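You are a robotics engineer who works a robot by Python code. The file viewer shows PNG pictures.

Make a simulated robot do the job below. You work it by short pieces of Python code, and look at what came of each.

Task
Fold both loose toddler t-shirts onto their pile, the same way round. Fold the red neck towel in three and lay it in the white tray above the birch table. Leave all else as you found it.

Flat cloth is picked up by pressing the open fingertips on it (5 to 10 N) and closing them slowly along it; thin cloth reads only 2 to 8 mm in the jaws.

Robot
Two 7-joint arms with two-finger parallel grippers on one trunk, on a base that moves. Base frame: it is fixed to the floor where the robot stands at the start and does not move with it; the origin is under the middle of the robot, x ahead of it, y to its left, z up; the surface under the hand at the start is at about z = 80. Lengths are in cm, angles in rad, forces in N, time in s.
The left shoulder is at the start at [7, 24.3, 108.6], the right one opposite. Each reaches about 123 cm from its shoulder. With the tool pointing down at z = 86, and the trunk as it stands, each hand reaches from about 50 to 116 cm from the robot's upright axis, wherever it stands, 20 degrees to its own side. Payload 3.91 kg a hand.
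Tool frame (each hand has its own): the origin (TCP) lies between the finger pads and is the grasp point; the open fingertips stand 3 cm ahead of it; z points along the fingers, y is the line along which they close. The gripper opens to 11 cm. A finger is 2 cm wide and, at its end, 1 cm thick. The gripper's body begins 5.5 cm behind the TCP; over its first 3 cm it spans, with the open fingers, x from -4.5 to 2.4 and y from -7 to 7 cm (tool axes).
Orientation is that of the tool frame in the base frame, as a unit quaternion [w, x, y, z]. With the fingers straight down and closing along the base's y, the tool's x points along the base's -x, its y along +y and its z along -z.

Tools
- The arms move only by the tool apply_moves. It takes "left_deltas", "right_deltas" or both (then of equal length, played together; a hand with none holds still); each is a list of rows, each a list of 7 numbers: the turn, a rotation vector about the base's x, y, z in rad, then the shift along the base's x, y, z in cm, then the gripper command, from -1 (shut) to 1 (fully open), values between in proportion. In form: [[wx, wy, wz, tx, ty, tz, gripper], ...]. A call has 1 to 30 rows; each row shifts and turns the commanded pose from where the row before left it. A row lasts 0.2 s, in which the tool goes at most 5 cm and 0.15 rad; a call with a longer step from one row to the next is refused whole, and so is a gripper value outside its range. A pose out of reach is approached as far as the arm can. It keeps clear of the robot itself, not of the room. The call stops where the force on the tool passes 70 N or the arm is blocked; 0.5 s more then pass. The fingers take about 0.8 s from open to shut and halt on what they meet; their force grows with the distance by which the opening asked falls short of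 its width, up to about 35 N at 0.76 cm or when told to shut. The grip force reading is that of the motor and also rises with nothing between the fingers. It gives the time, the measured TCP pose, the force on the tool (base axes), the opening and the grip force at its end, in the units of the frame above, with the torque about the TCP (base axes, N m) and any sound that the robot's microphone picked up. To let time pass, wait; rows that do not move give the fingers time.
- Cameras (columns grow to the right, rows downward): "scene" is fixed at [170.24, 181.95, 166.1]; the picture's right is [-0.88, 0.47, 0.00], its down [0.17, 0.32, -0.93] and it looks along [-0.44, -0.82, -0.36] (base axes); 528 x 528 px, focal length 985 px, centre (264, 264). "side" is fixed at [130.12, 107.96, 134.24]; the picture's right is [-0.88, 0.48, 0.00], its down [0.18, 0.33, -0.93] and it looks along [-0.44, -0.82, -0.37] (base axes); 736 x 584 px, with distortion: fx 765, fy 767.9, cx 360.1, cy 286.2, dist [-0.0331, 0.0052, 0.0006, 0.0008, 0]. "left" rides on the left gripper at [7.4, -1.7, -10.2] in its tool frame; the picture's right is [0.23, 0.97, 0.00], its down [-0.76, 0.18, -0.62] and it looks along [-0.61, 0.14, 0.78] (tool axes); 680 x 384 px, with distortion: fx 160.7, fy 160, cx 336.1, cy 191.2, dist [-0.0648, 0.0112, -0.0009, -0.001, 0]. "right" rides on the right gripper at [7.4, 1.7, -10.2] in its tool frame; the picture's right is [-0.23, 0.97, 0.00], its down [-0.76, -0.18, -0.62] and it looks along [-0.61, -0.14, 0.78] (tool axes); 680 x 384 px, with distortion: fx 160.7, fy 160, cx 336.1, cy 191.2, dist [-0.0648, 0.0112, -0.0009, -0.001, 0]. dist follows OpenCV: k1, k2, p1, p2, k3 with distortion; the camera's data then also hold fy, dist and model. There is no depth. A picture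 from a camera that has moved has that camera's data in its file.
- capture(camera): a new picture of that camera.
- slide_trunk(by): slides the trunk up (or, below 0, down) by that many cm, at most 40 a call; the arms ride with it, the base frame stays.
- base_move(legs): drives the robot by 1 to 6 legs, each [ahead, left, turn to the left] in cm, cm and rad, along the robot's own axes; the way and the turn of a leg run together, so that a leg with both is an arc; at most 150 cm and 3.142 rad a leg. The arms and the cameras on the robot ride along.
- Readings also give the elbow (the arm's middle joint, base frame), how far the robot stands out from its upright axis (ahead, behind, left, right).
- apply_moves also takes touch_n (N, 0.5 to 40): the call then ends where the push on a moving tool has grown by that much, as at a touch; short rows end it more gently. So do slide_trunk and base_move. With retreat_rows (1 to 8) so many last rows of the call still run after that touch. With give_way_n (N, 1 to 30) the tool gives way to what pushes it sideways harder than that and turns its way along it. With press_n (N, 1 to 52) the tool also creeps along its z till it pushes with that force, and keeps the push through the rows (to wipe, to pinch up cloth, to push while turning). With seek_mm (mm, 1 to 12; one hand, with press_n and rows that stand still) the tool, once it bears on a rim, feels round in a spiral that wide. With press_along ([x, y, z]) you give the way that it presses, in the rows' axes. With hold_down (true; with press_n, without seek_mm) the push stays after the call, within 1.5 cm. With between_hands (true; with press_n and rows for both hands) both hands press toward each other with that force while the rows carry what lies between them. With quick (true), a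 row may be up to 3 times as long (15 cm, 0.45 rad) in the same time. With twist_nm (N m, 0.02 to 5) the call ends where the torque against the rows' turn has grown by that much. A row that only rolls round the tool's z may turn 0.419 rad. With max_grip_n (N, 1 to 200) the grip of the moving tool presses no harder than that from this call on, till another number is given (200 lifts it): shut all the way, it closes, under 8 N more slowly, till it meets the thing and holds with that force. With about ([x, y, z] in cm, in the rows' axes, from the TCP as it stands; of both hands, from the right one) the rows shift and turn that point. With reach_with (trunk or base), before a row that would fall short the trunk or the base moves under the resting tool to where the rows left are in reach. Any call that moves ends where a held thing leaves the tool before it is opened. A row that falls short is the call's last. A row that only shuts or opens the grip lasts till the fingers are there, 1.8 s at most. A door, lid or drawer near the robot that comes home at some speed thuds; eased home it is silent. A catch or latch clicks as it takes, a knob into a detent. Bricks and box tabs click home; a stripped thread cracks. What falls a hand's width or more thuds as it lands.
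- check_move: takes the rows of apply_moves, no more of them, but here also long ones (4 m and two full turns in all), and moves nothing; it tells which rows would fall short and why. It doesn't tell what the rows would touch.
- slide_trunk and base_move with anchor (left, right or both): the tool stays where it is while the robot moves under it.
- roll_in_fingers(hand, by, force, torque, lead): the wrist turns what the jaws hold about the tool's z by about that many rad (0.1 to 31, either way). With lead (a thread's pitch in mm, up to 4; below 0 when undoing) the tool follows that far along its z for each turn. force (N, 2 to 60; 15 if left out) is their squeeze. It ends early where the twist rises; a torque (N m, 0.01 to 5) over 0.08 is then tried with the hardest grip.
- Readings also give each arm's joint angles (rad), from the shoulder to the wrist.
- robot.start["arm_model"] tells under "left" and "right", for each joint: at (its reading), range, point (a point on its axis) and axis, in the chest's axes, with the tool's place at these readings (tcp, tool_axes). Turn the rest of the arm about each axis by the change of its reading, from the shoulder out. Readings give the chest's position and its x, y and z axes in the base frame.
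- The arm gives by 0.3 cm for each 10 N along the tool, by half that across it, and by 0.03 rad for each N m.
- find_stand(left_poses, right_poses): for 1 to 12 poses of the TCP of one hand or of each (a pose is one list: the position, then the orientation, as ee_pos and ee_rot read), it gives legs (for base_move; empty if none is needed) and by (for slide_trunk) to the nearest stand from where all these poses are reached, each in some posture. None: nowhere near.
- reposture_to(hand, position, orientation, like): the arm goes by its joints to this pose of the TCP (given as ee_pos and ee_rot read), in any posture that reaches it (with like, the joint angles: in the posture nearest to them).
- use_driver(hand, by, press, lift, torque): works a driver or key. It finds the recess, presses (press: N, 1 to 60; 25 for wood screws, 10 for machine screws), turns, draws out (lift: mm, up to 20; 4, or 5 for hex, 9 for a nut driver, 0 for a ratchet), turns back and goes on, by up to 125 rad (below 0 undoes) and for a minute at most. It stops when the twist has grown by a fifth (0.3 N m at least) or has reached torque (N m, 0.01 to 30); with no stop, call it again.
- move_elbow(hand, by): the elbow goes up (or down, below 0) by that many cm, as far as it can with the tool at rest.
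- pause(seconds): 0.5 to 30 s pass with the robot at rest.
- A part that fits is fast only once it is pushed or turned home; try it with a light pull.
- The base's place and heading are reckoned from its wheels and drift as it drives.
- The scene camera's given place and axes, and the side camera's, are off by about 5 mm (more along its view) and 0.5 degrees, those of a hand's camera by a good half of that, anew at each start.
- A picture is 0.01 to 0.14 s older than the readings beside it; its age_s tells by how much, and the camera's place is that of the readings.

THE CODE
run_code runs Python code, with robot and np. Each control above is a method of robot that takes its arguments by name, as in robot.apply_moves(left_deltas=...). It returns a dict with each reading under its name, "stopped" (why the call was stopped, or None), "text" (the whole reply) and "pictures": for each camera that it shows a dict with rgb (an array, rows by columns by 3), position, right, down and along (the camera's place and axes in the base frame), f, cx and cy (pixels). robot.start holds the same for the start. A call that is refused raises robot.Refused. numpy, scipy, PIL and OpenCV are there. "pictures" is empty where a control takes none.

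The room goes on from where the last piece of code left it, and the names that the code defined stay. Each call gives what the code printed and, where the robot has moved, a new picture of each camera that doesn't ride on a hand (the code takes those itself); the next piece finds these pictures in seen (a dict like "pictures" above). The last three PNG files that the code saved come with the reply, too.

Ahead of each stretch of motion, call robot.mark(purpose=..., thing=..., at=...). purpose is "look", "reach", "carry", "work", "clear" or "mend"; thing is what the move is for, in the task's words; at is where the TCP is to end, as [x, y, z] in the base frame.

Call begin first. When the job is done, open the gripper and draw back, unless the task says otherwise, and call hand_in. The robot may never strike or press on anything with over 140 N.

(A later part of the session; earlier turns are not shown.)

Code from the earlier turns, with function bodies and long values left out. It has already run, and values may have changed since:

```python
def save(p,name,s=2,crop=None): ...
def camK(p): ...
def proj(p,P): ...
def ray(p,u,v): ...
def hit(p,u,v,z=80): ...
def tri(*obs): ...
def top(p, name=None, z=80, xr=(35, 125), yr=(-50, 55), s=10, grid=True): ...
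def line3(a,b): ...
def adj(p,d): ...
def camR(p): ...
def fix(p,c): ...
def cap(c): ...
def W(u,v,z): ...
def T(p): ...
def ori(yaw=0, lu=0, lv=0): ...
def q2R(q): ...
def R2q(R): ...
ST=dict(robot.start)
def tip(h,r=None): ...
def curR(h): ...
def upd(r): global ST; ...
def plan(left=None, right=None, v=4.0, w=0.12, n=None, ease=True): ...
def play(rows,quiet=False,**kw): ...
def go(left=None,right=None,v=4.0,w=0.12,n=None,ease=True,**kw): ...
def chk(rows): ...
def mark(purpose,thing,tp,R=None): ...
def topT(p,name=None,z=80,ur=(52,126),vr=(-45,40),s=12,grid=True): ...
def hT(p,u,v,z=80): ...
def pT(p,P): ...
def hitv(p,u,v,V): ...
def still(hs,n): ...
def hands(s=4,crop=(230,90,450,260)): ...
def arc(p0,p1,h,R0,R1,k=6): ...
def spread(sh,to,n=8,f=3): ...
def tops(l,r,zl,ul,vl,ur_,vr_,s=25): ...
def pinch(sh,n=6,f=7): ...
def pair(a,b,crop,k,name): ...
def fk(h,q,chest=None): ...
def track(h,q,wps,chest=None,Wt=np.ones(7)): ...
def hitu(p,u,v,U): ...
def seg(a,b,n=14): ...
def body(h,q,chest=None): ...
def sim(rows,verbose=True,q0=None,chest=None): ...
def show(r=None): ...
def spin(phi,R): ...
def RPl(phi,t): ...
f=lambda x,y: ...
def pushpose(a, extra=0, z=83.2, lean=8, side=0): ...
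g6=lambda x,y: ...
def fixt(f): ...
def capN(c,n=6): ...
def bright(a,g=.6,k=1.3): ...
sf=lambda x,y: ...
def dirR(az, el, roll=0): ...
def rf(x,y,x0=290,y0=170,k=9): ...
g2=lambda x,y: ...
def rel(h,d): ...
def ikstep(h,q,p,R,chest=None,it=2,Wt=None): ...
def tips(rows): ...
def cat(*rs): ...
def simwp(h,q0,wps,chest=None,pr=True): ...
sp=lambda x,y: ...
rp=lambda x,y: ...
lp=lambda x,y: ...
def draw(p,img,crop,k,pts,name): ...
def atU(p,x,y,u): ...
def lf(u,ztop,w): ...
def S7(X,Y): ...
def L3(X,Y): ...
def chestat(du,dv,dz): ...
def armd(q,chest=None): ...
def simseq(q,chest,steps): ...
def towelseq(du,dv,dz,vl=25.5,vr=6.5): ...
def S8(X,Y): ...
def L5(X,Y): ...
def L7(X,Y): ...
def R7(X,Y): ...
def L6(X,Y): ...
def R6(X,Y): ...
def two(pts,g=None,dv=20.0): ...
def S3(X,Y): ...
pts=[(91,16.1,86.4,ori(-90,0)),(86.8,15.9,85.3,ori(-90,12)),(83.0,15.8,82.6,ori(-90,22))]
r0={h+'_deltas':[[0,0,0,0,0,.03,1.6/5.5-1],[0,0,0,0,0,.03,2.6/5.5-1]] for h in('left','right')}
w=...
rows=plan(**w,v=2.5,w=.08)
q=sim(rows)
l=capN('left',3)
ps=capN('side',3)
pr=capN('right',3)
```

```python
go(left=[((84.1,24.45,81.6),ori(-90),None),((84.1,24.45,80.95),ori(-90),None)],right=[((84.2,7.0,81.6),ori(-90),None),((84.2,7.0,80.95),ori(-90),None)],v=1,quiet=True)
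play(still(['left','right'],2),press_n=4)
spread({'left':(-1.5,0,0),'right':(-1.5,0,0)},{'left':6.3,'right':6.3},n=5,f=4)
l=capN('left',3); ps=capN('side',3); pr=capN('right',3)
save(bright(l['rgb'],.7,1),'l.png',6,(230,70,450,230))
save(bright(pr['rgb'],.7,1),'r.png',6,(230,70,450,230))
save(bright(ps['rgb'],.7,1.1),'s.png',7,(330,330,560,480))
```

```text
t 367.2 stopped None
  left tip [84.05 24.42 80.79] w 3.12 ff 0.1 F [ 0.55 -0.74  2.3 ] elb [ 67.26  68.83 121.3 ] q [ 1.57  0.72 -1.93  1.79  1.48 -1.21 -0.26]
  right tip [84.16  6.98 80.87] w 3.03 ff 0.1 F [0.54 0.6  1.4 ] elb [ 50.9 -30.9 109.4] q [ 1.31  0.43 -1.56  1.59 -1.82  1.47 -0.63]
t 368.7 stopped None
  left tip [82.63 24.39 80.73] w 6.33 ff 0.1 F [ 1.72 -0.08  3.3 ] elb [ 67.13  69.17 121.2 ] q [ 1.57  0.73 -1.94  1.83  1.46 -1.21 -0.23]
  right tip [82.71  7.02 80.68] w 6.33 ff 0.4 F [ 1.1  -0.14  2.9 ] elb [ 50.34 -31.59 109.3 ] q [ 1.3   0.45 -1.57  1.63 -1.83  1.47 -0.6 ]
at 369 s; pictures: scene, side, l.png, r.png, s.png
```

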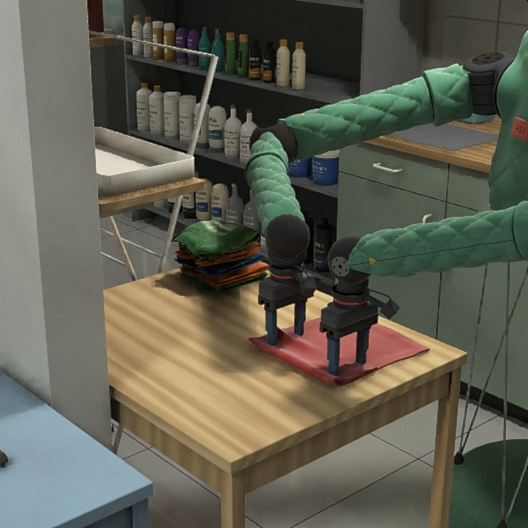

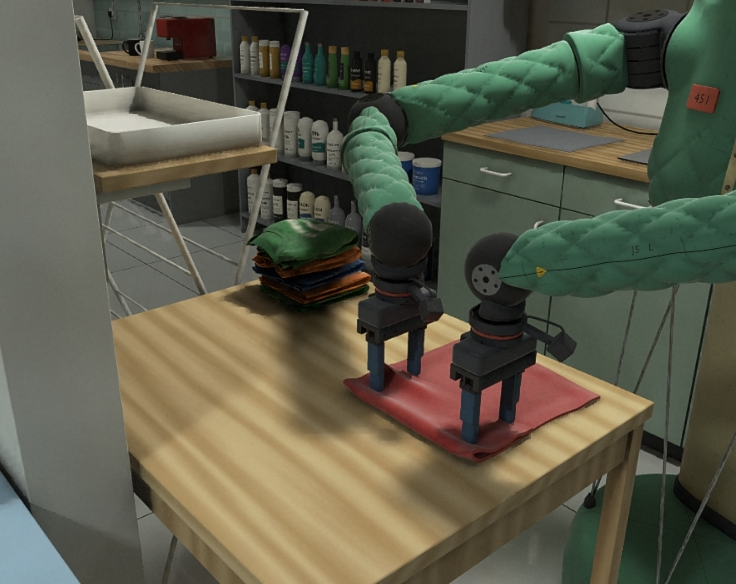

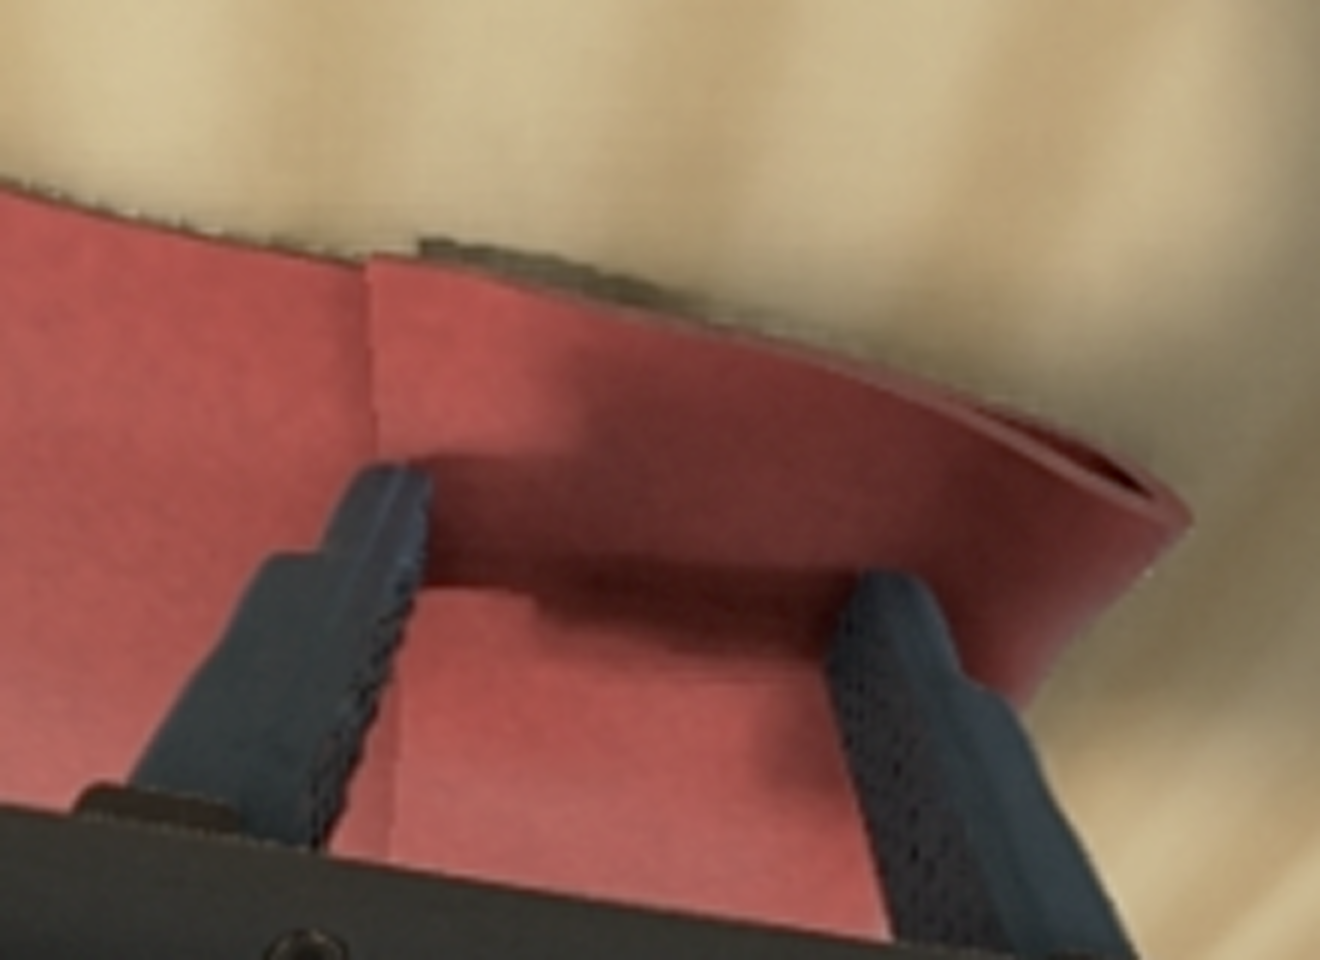

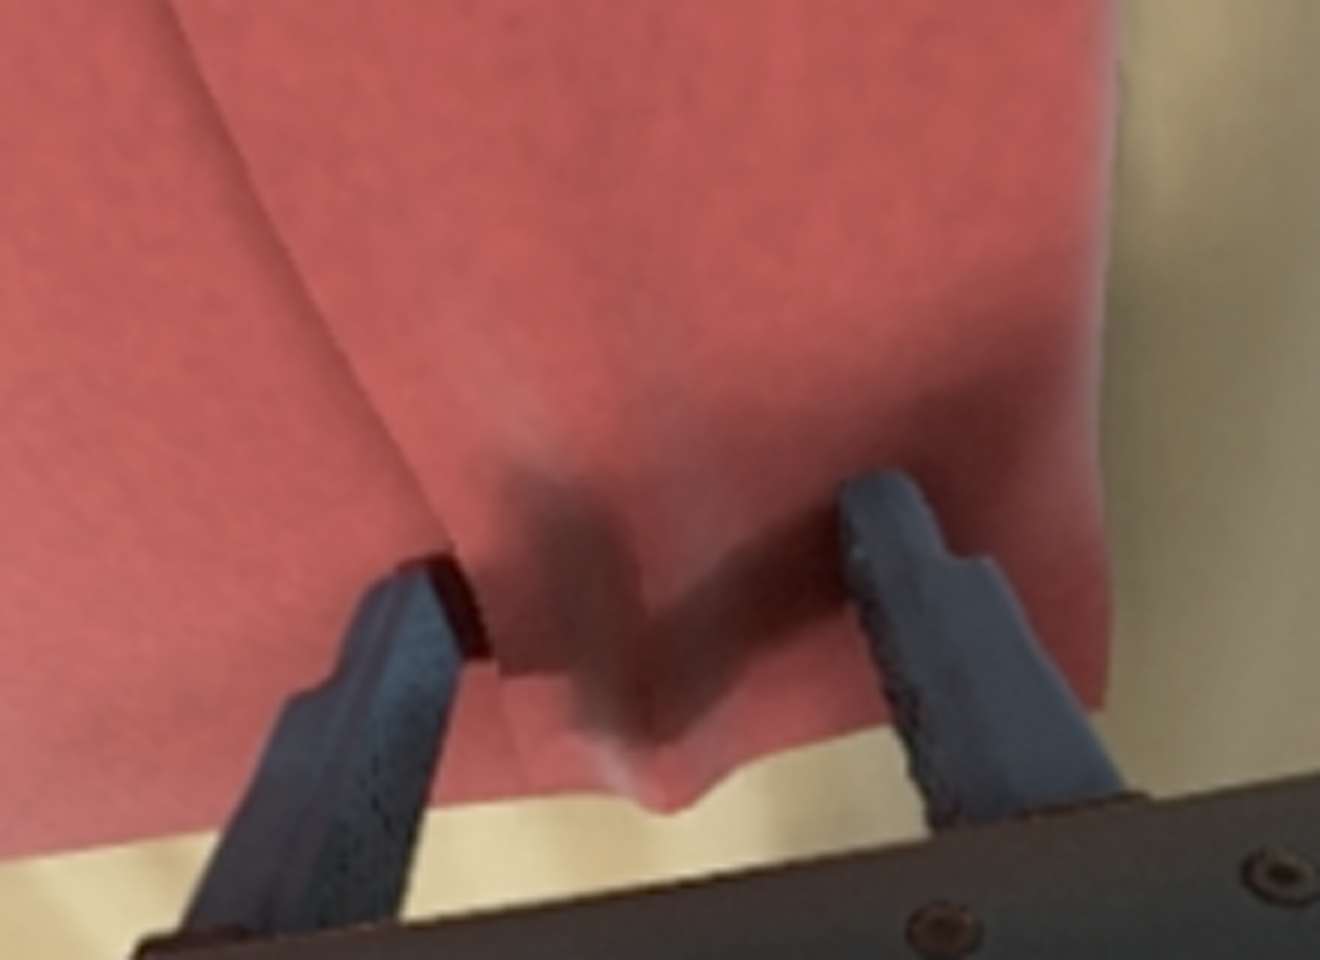

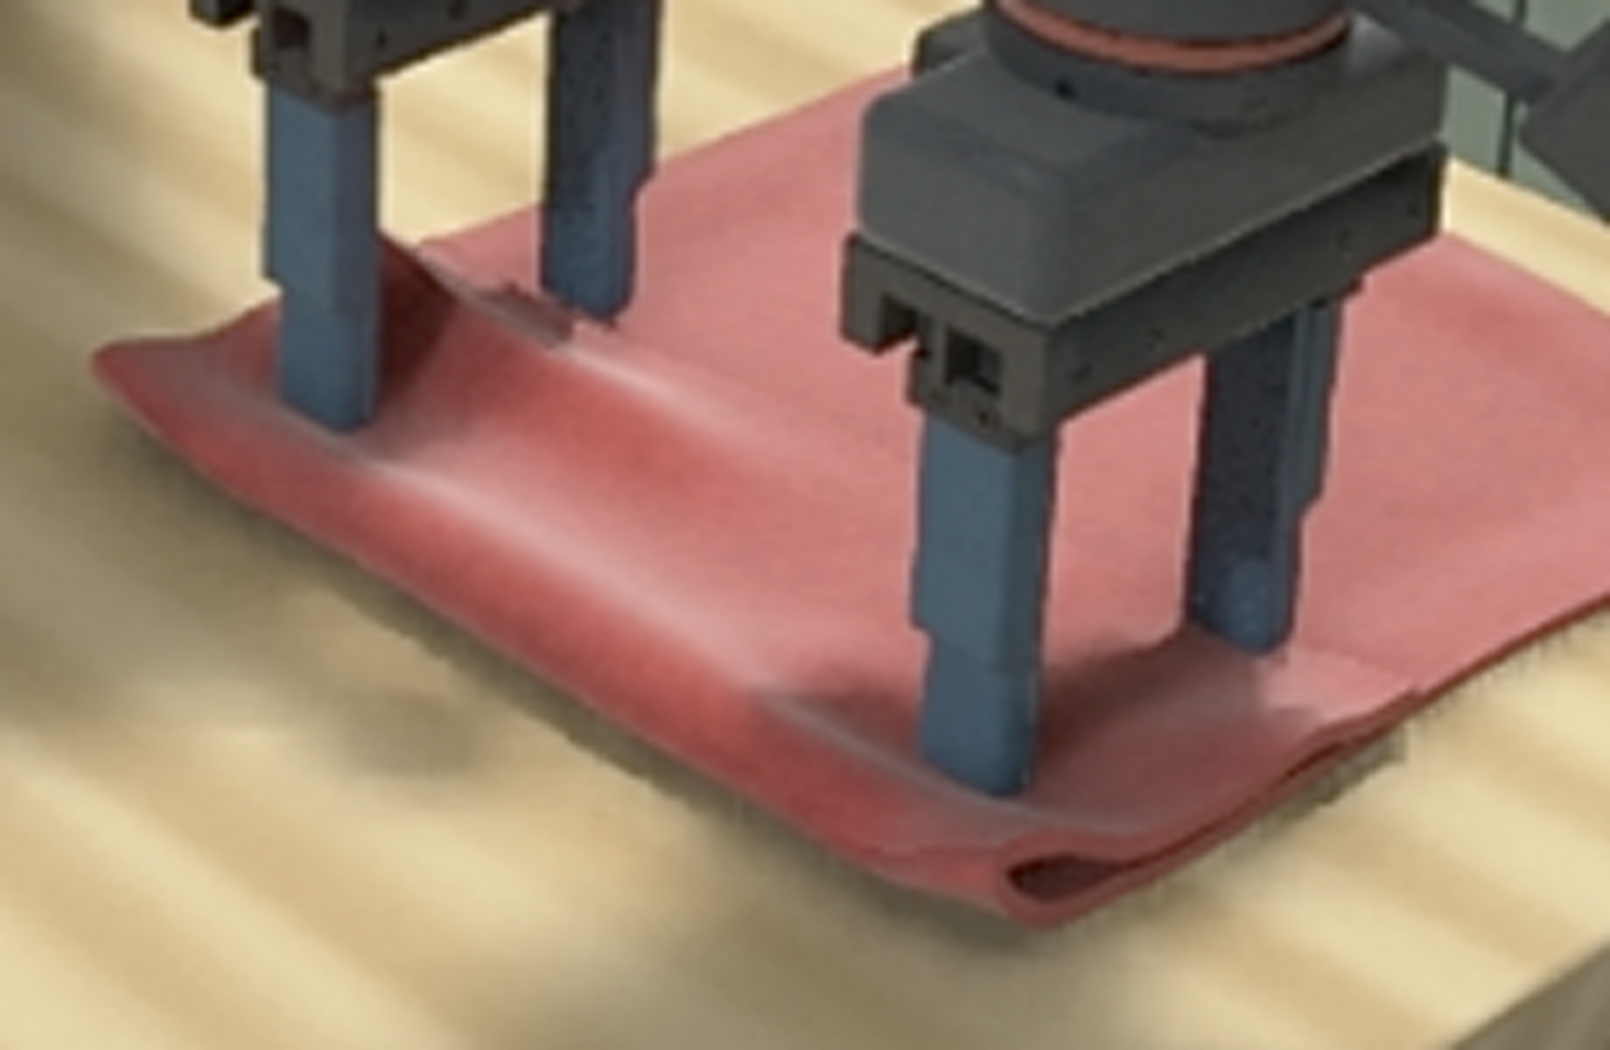

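```python
mark('mend','red neck towel',(83.3,5.2,80.8),ori(-90))
w=dict(left=[((82.4,24.5,82.6),ori(-90),6.0),((75,25.6,83.4),ori(-90),5),((66.8,26.5,81.6),ori(-90),4.6)],
       right=[((82.7,6.9,82.4),ori(-90),6.3),((83.3,5.4,82.6),ori(-90),3.3),((83.3,5.2,81.0),ori(-90),3.0)])
rows=plan(**w,v=2.0); q=sim(rows); play(rows,quiet=True)
play(still(['right'],3),press_n=5)
pr=capN('right',3);save(bright(pr['rgb'],.7,1),'r0.png',6,(230,70,450,230))
spread({'right':(-1.0,0,0)},{'right':5.0},n=4,f=5)
l=capN('left',3); ps=capN('side',3); pr=capN('right',3)
save(bright(pr['rgb'],.7,1),'r.png',6,(230,70,450,230))
save(bright(ps['rgb'],.7,1.1),'s.png',5,(320,290,640,490))
```

```text
10 rows; tight: {'arms': (2.77, 0, 'wrist/cam')}
    left elbow [ 65.02  73.67 121.31] [ 1.58  0.82 -1.98  2.19  1.32 -1.24  0.06]
    right elbow [ 50.19 -32.53 109.48] [ 1.31  0.47 -1.56  1.62 -1.82  1.47 -0.63]
t 372.6 stopped None
  left tip [66.74 26.49 81.53] w 4.74 ff 0.1 F [0.04 0.2  0.  ] elb [ 64.76  73.69 121.3 ] q [ 1.57  0.82 -1.98  2.18  1.32 -1.24  0.06]
  right tip [83.29  5.16 80.79] w 2.88 ff 0.9 F [-1.61  0.15  3.8 ] elb [ 49.87 -32.31 109.5 ] q [ 1.3   0.47 -1.56  1.61 -1.82  1.47 -0.64]
t 373.7 stopped None
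  left tip [66.74 26.49 81.53] w 4.74 ff 0.0 F [-0.05  0.22  0.  ] elb [ 64.76  73.69 121.3 ] q [ 1.57  0.82 -1.98  2.18  1.32 -1.24  0.06]
  right tip [82.42  5.18 80.73] w 5.01 ff 0.0 F [ 1.61 -0.15  4.4 ] elb [ 49.57 -32.75 109.5 ] q [ 1.3   0.48 -1.56  1.63 -1.83  1.47 -0.62]
at 374 s; pictures: scene, side, r0.png, r.png, s.png
```

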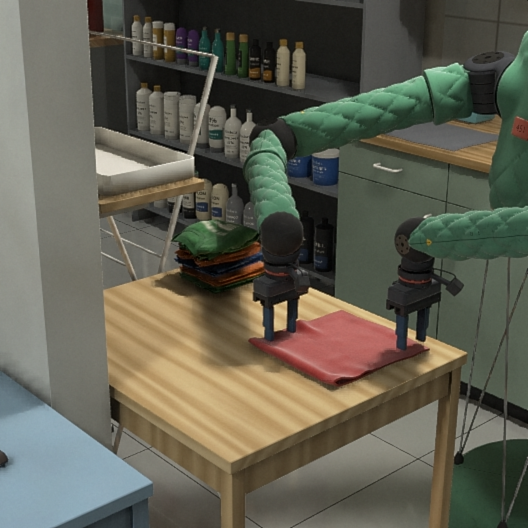

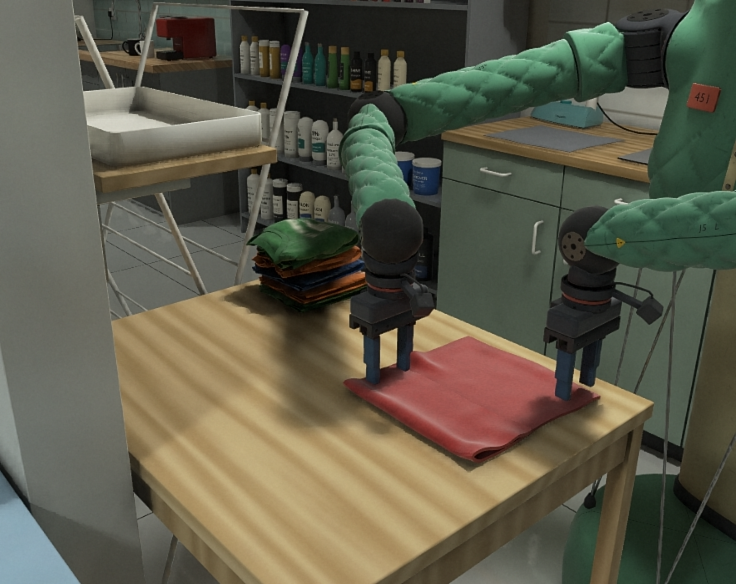

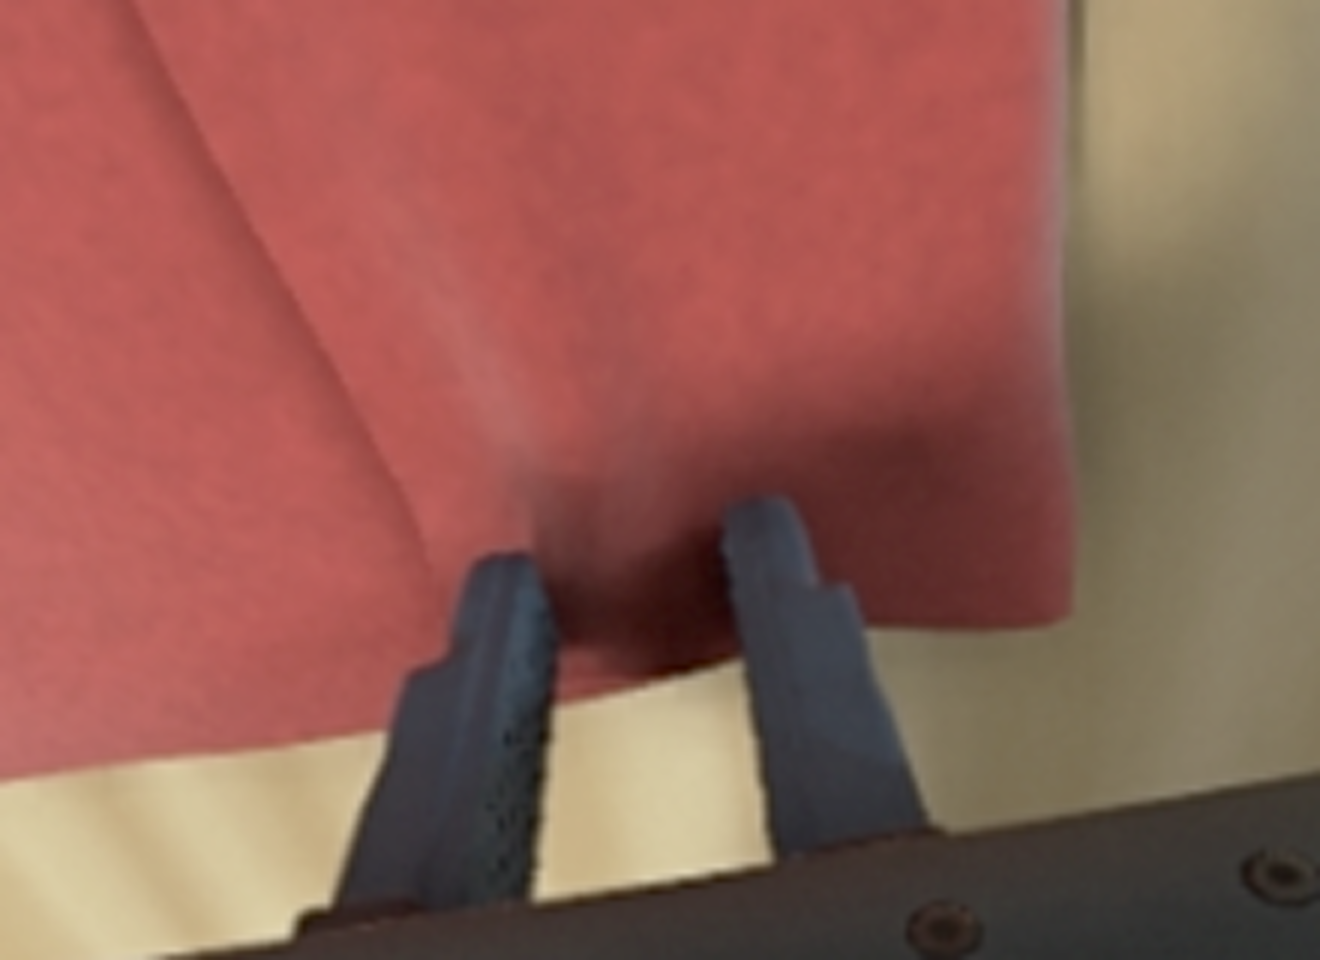

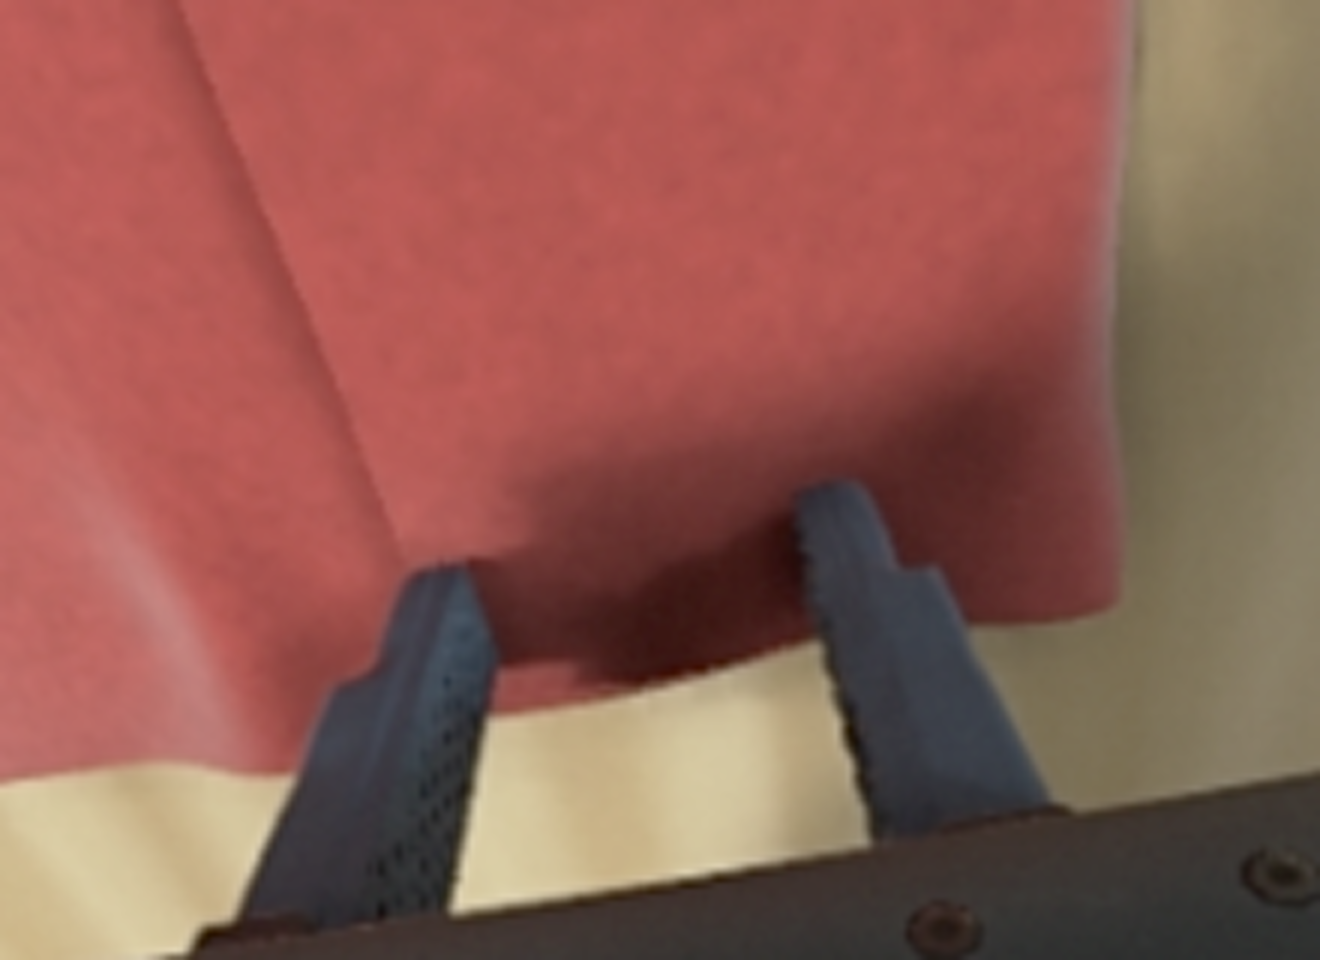

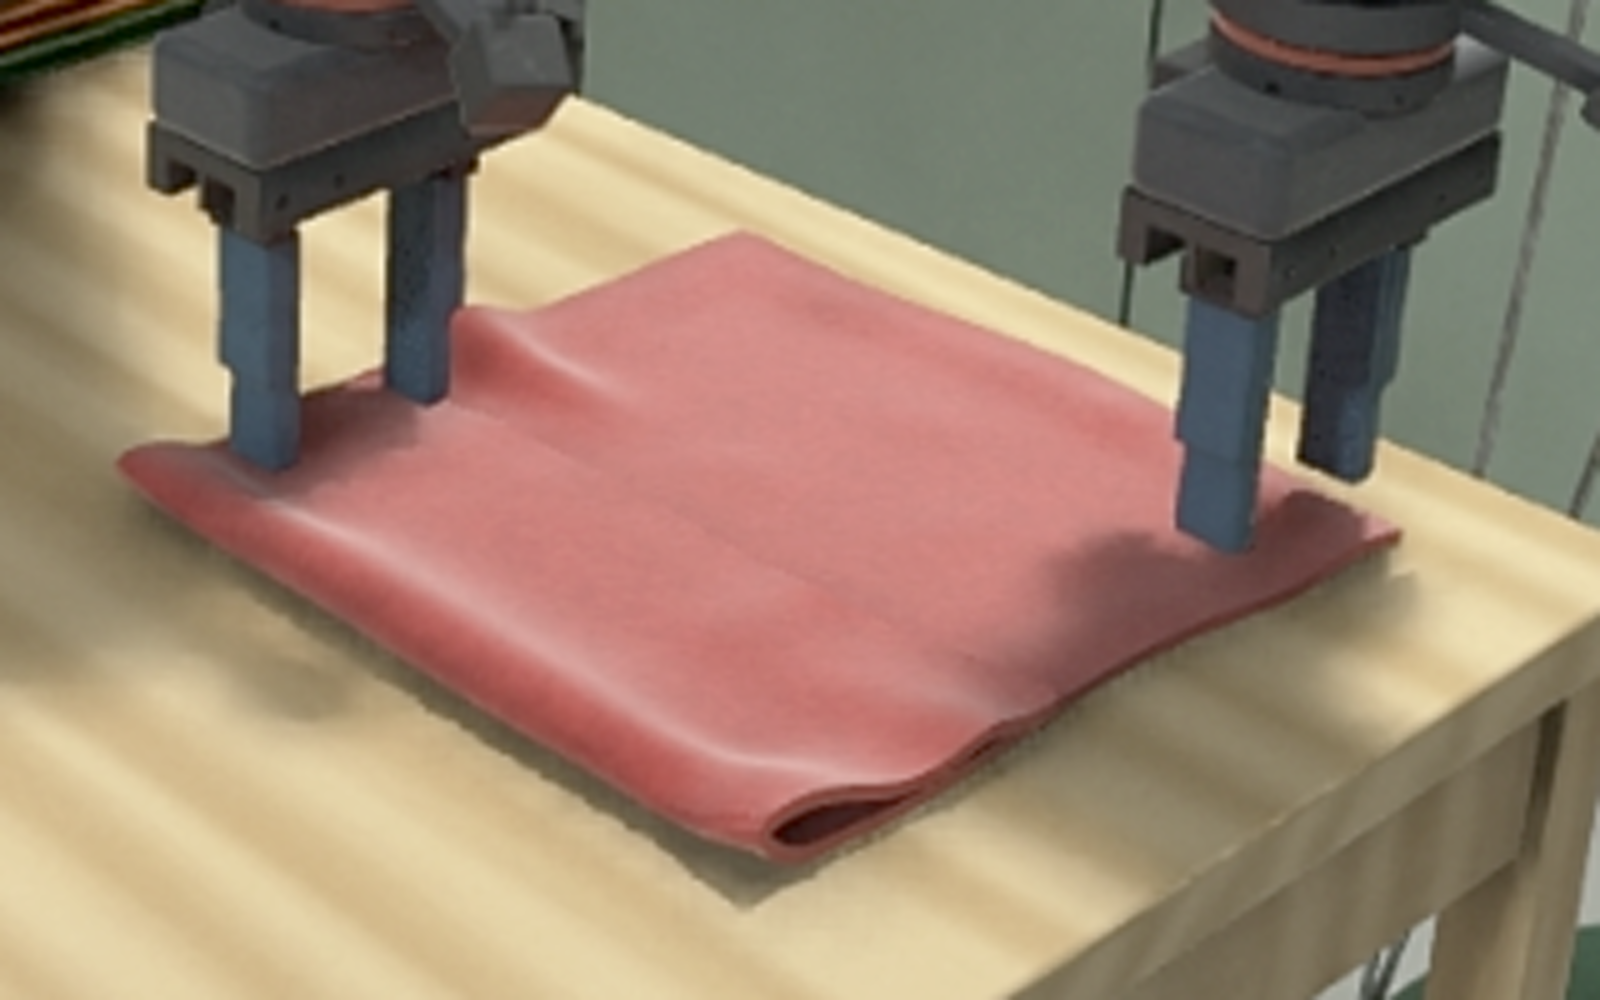

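```python
mark('reach','red neck towel',(66.4,5.9,80.4),ori(-90))
w=dict(right=[((82.2,5.2,82.8),ori(-90),5.0),((75,5.5,84),ori(-90),4.8),((66.4,5.9,81.6),ori(-90),4.6)])
rows=plan(**w,v=2.5); q=sim(rows); play(rows)
l=capN('left',3); ps=capN('side',3); pr=capN('right',3)
q=dict(l);q['rgb']=bright(l['rgb'],.7,1.0);topT(q,'t.png',80.4,(56,96),(10,36),24)
q=dict(pr);q['rgb']=bright(pr['rgb'],.7,1.0);topT(q,'t2.png',80.4,(56,96),(-2,22),24)
q=dict(ps);q['rgb']=bright(ps['rgb'],.7,1.0);topT(q,'t3.png',80.9,(56,96),(-2,36),24)
```

```text
9 rows; tight: {'arms': (5.57, 8, 'wrist/cam')}
    left elbow [ 64.98  73.63 121.23] [ 1.57  0.82 -1.98  2.18  1.32 -1.24  0.06]
    right elbow [ 44.2  -39.   108.87] [ 1.27  0.63 -1.59  2.03 -1.89  1.5  -0.37]
t 376.5 stopped None
  left tip [66.73 26.46 81.54] w 4.74 ff 0.0 F [0.04 0.2  0.1 ] elb [ 64.76  73.69 121.3 ] q [ 1.57  0.82 -1.98  2.18  1.32 -1.24  0.06]
  right tip [66.35  5.91 81.41] w 4.74 ff 0.0 F [-0.08  0.12  0.3 ] elb [ 43.78 -38.94 108.4 ] q [ 1.26  0.63 -1.58  2.03 -1.9   1.5  -0.38]
at 377 s; pictures: scene, side, t.png, t2.png, t3.png
```

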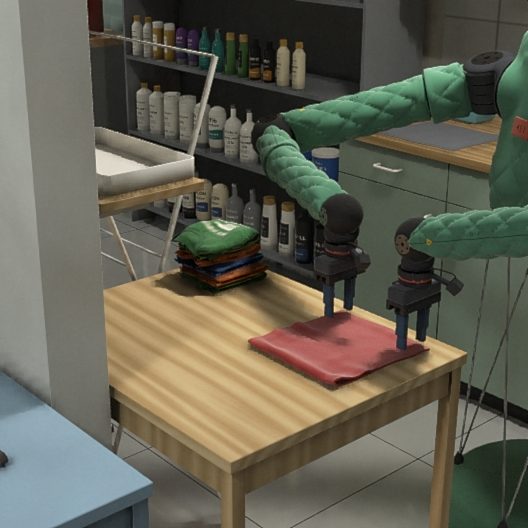

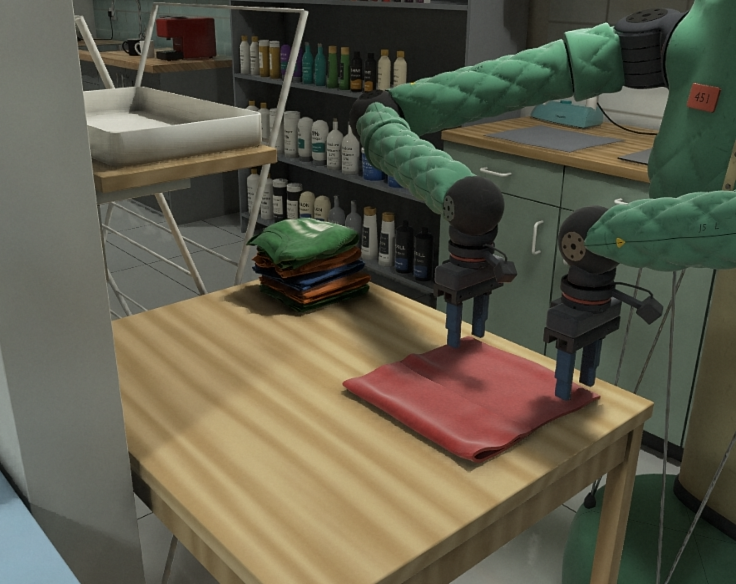

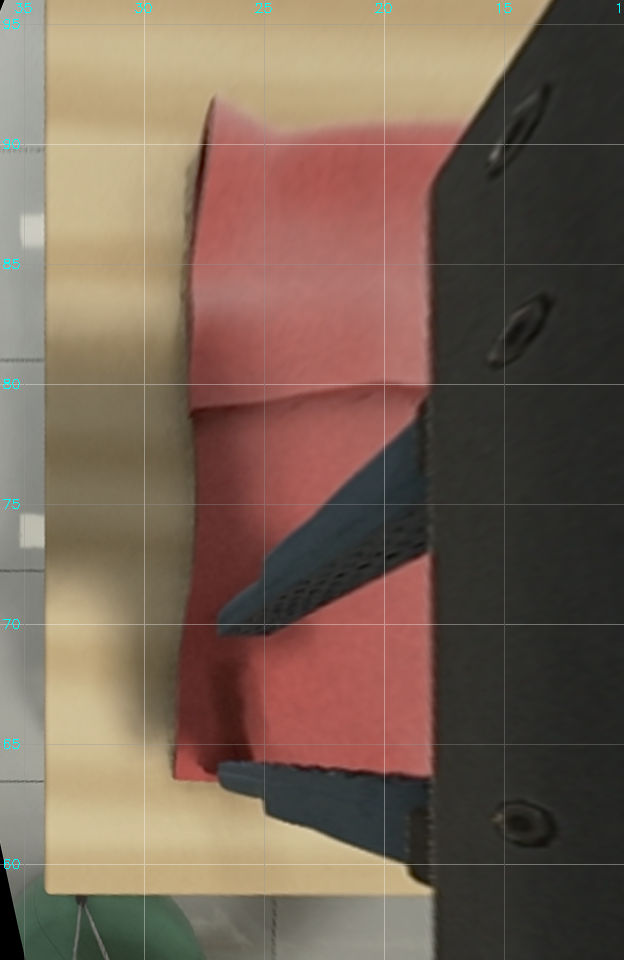

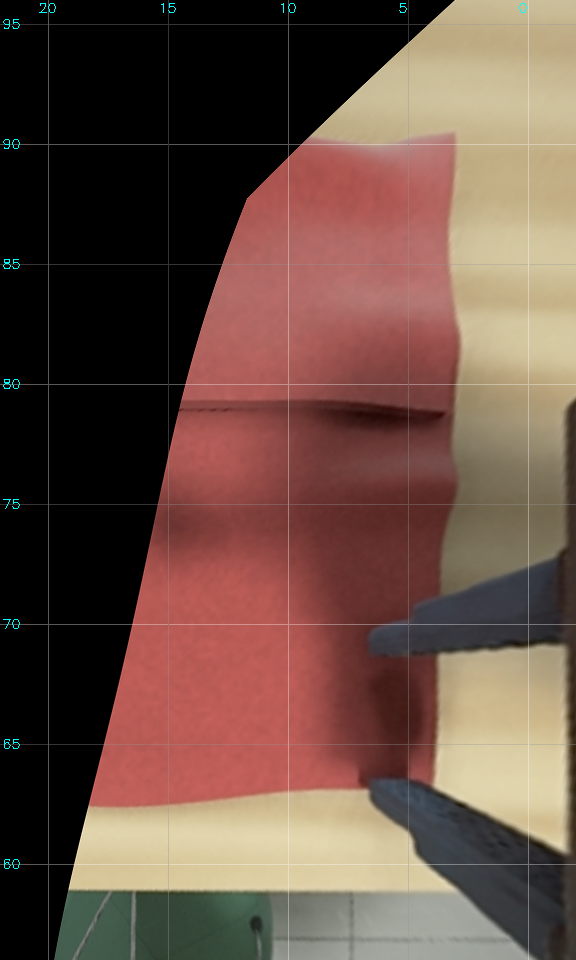

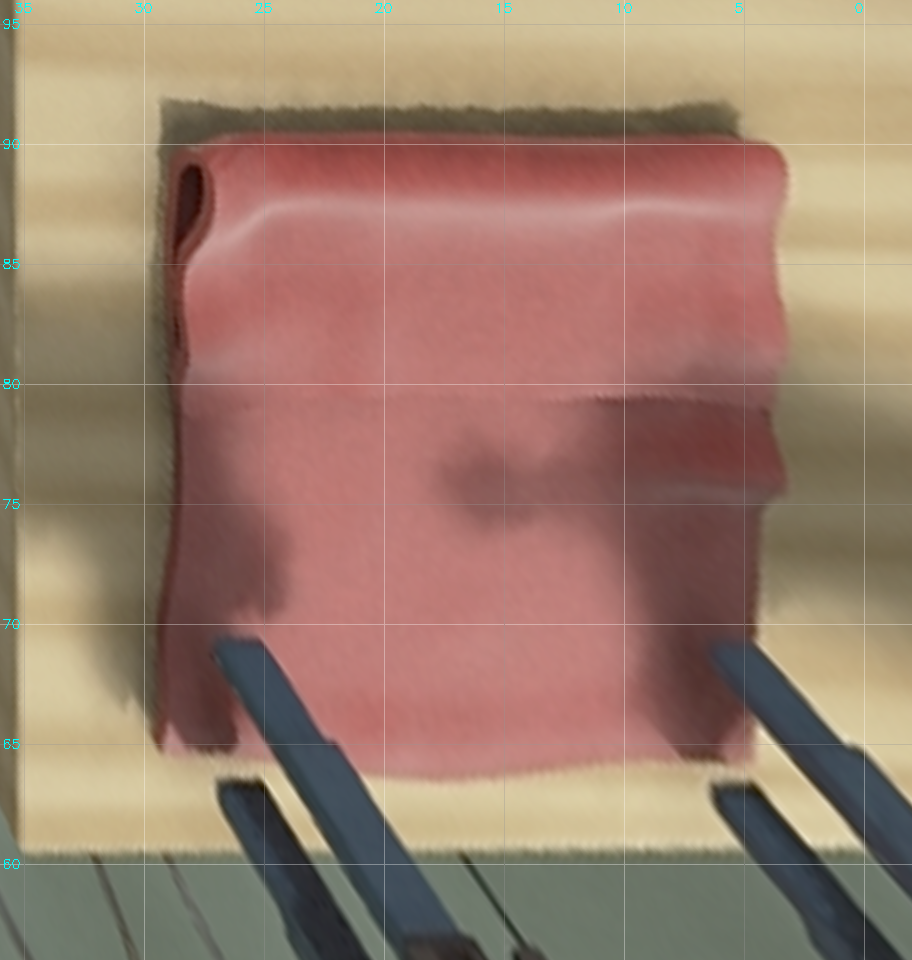

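```python
go(left=[((66.75,26.5,80.65),ori(-90),None)],right=[((66.4,5.9,80.65),ori(-90),None)],v=1.0,quiet=True)
play(still(['left','right'],3),press_n=9)
pinch({'left':(1.8,0,0),'right':(1.8,0,0)},n=6,f=9)
l=capN('left',3); ps=capN('side',3); pr=capN('right',3)
hands(3,(240,90,440,230))
save(bright(ps['rgb'],.7,1.1),'s.png',5,(320,290,640,490))
```

```text
t 378.7 stopped None
  left tip [66.73 26.51 80.32] w 4.62 ff 0.1 F [0.2 1.8 9.3] elb [ 64.89  73.35 120.6 ] q [ 1.55  0.81 -1.99  2.17  1.3  -1.23  0.05]
  right tip [66.38  5.88 80.33] w 4.62 ff 0.0 F [ 1.04 -1.77  9.  ] elb [ 43.71 -38.83 107.9 ] q [ 1.24  0.62 -1.59  2.02 -1.91  1.49 -0.39]
t 385.4 stopped None
  left tip [68.47 26.48 80.33] w 0.81 ff 4.0 F [-3.07 -0.44  8.8 ] elb [ 64.87  73.26 120.5 ] q [ 1.55  0.81 -1.98  2.13  1.32 -1.23  0.01]
  right tip [68.15  5.94 80.34] w 0.72 ff 5.1 F [-3.18 -0.01  8.6 ] elb [ 44.39 -38.06 107.9 ] q [ 1.25  0.61 -1.59  1.98 -1.9   1.49 -0.41]
at 385 s; pictures: scene, side, h.png, s.png
```

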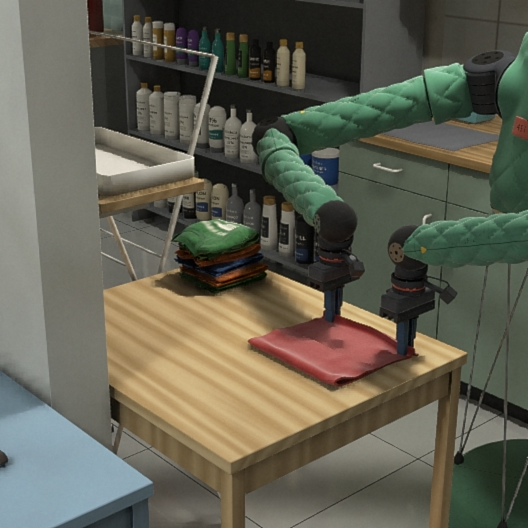

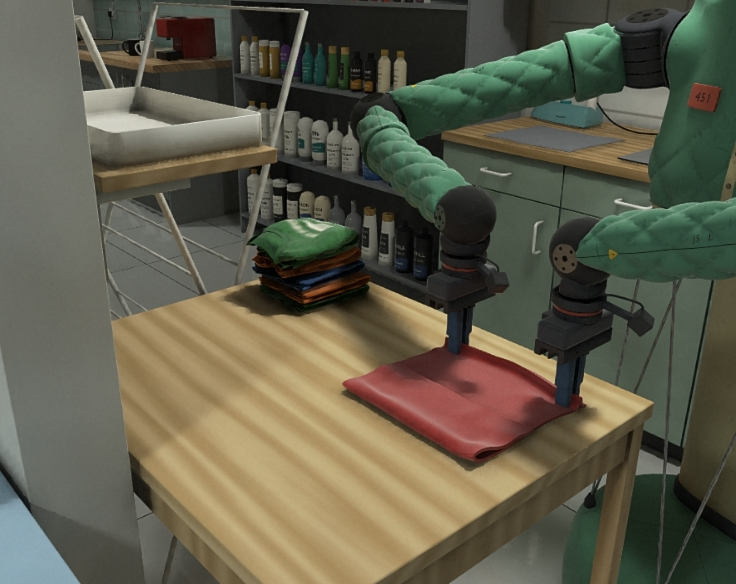

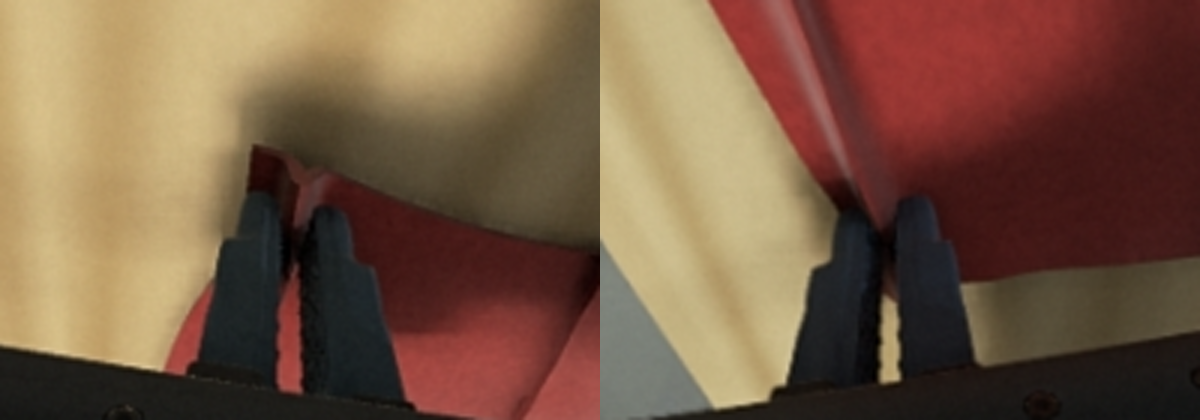

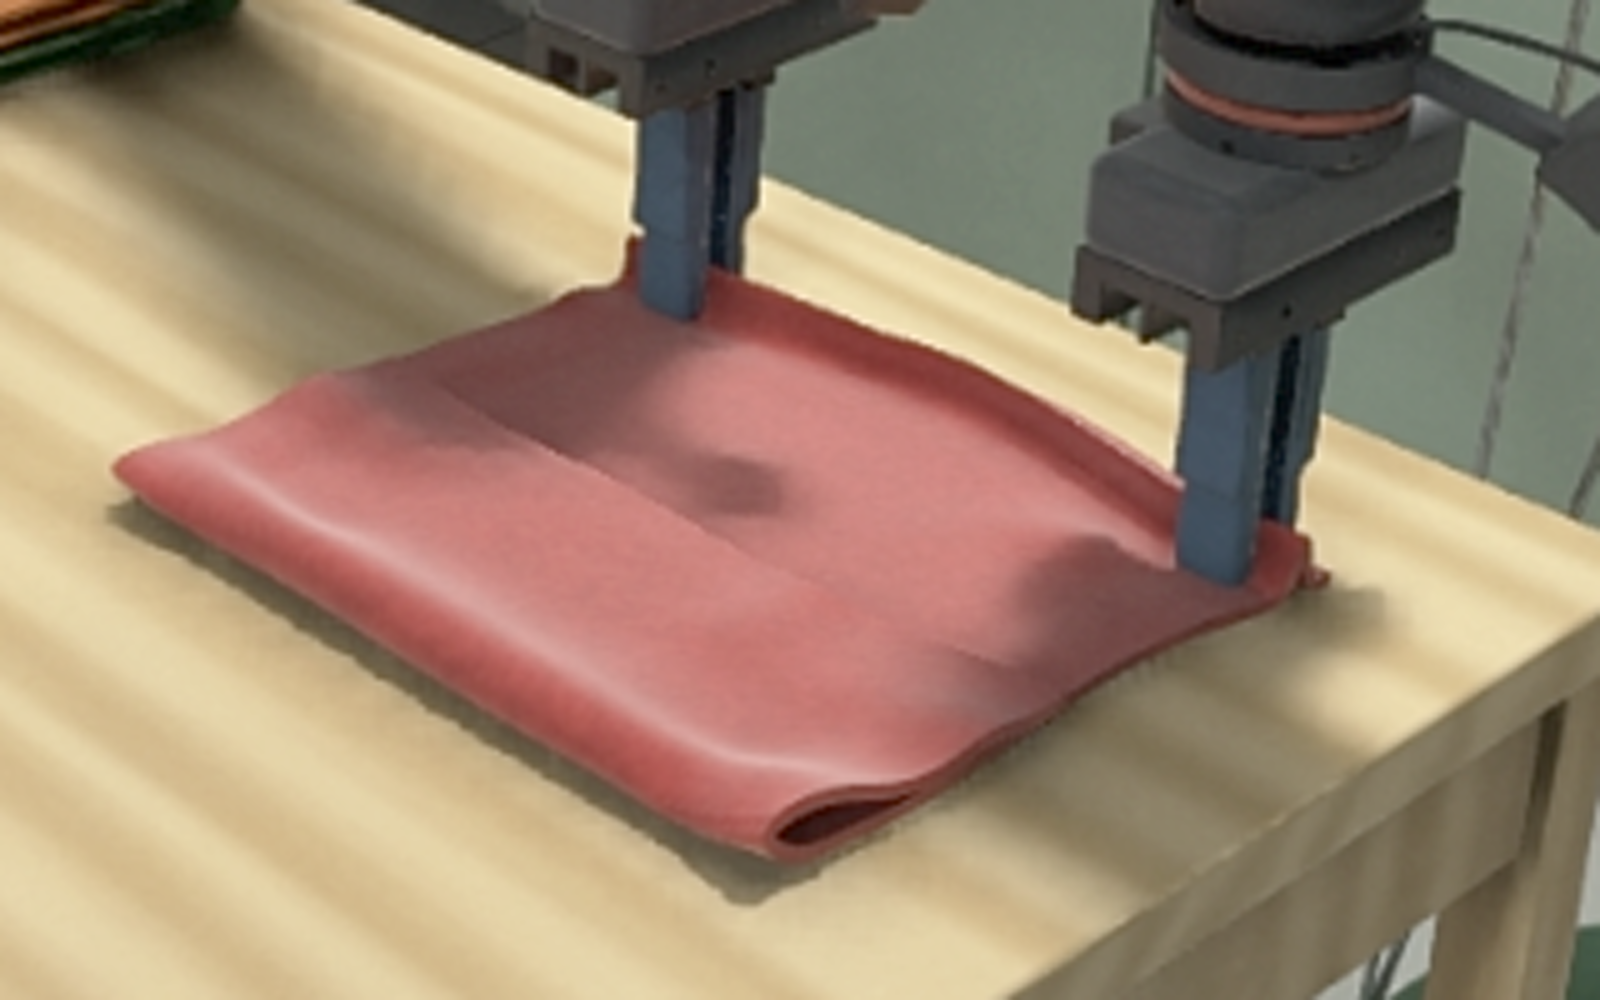

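```python
tl,tr=tip('left'),tip('right')
Lw=arc(tl+[0,0,.3],(84.6,tl[1]-.65,82.9),5.8,ori(-90),ori(-90,45))
Rw=arc(tr+[0,0,.3],(84.6,tr[1]-.65,82.9),5.8,ori(-90),ori(-90,45))
rows=plan(left=[(a,b,0) for a,b,c in Lw],right=[(a,b,0) for a,b,c in Rw],v=1.6,w=.08)
rows=cat({h+'_deltas':[[0,0,0,0,0,.12,-1]]*2 for h in('left','right')},rows)
print(robot.check_move(**rows)['text'][:300]); q=sim(rows)
mark('work','red neck towel',(84.6,25.8,82.9),ori(-90,45))
r=play(rows); print([k for k in ST if 'lean' in k])
l=capN('left',3); ps=capN('side',3); pr=capN('right',3)
save(bright(l['rgb'],.7,1),'l.png',5,(170,40,490,260))
q=dict(pr);q['rgb']=bright(pr['rgb'],.7,1.0);topT(q,'t2.png',81.2,(68,96),(-2,24),30)
save(bright(ps['rgb'],.7,1.1),'s.png',6,(300,300,580,490))
```

```text
every row is in reach
17 rows; tight: {'left table': (5.04, 16, 'body'), 'right joint': (0.13, 16, 6), 'right shelf': (3.2, 12, 'wrist'), 'right table': (5.09, 16, 'body'), 'right bracket': (4.72, 14, 'wrist'), 'arms': (5.55, 1, 'wrist/cam')}
    left elbow [ 69.48  62.19 116.44] [ 1.46  0.59 -1.84  1.31  2.18 -1.71 -0.68]
    right elbow [ 58.54 -18.27 116.  ] [ 1.47  0.16 -1.91  0.99 -1.03  1.88 -0.98]
t 390.2 stopped None
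  left tip [84.7  25.87 82.7 ] w 0.42 ff 33.0 F [-0.02 -0.1   0.  ] elb [ 69.27  62.65 116.3 ] q [ 1.46  0.6  -1.83  1.33  2.16 -1.7  -0.67]
  right tip [84.64  5.28 82.77] w 0.39 ff 34.9 F [-0.02 -0.1   0.  ] elb [ 58.16 -18.99 115.6 ] q [ 1.46  0.18 -1.88  1.01 -1.05  1.88 -0.96]
[]
at 390 s; pictures: scene, side, l.png, t2.png, s.png
```

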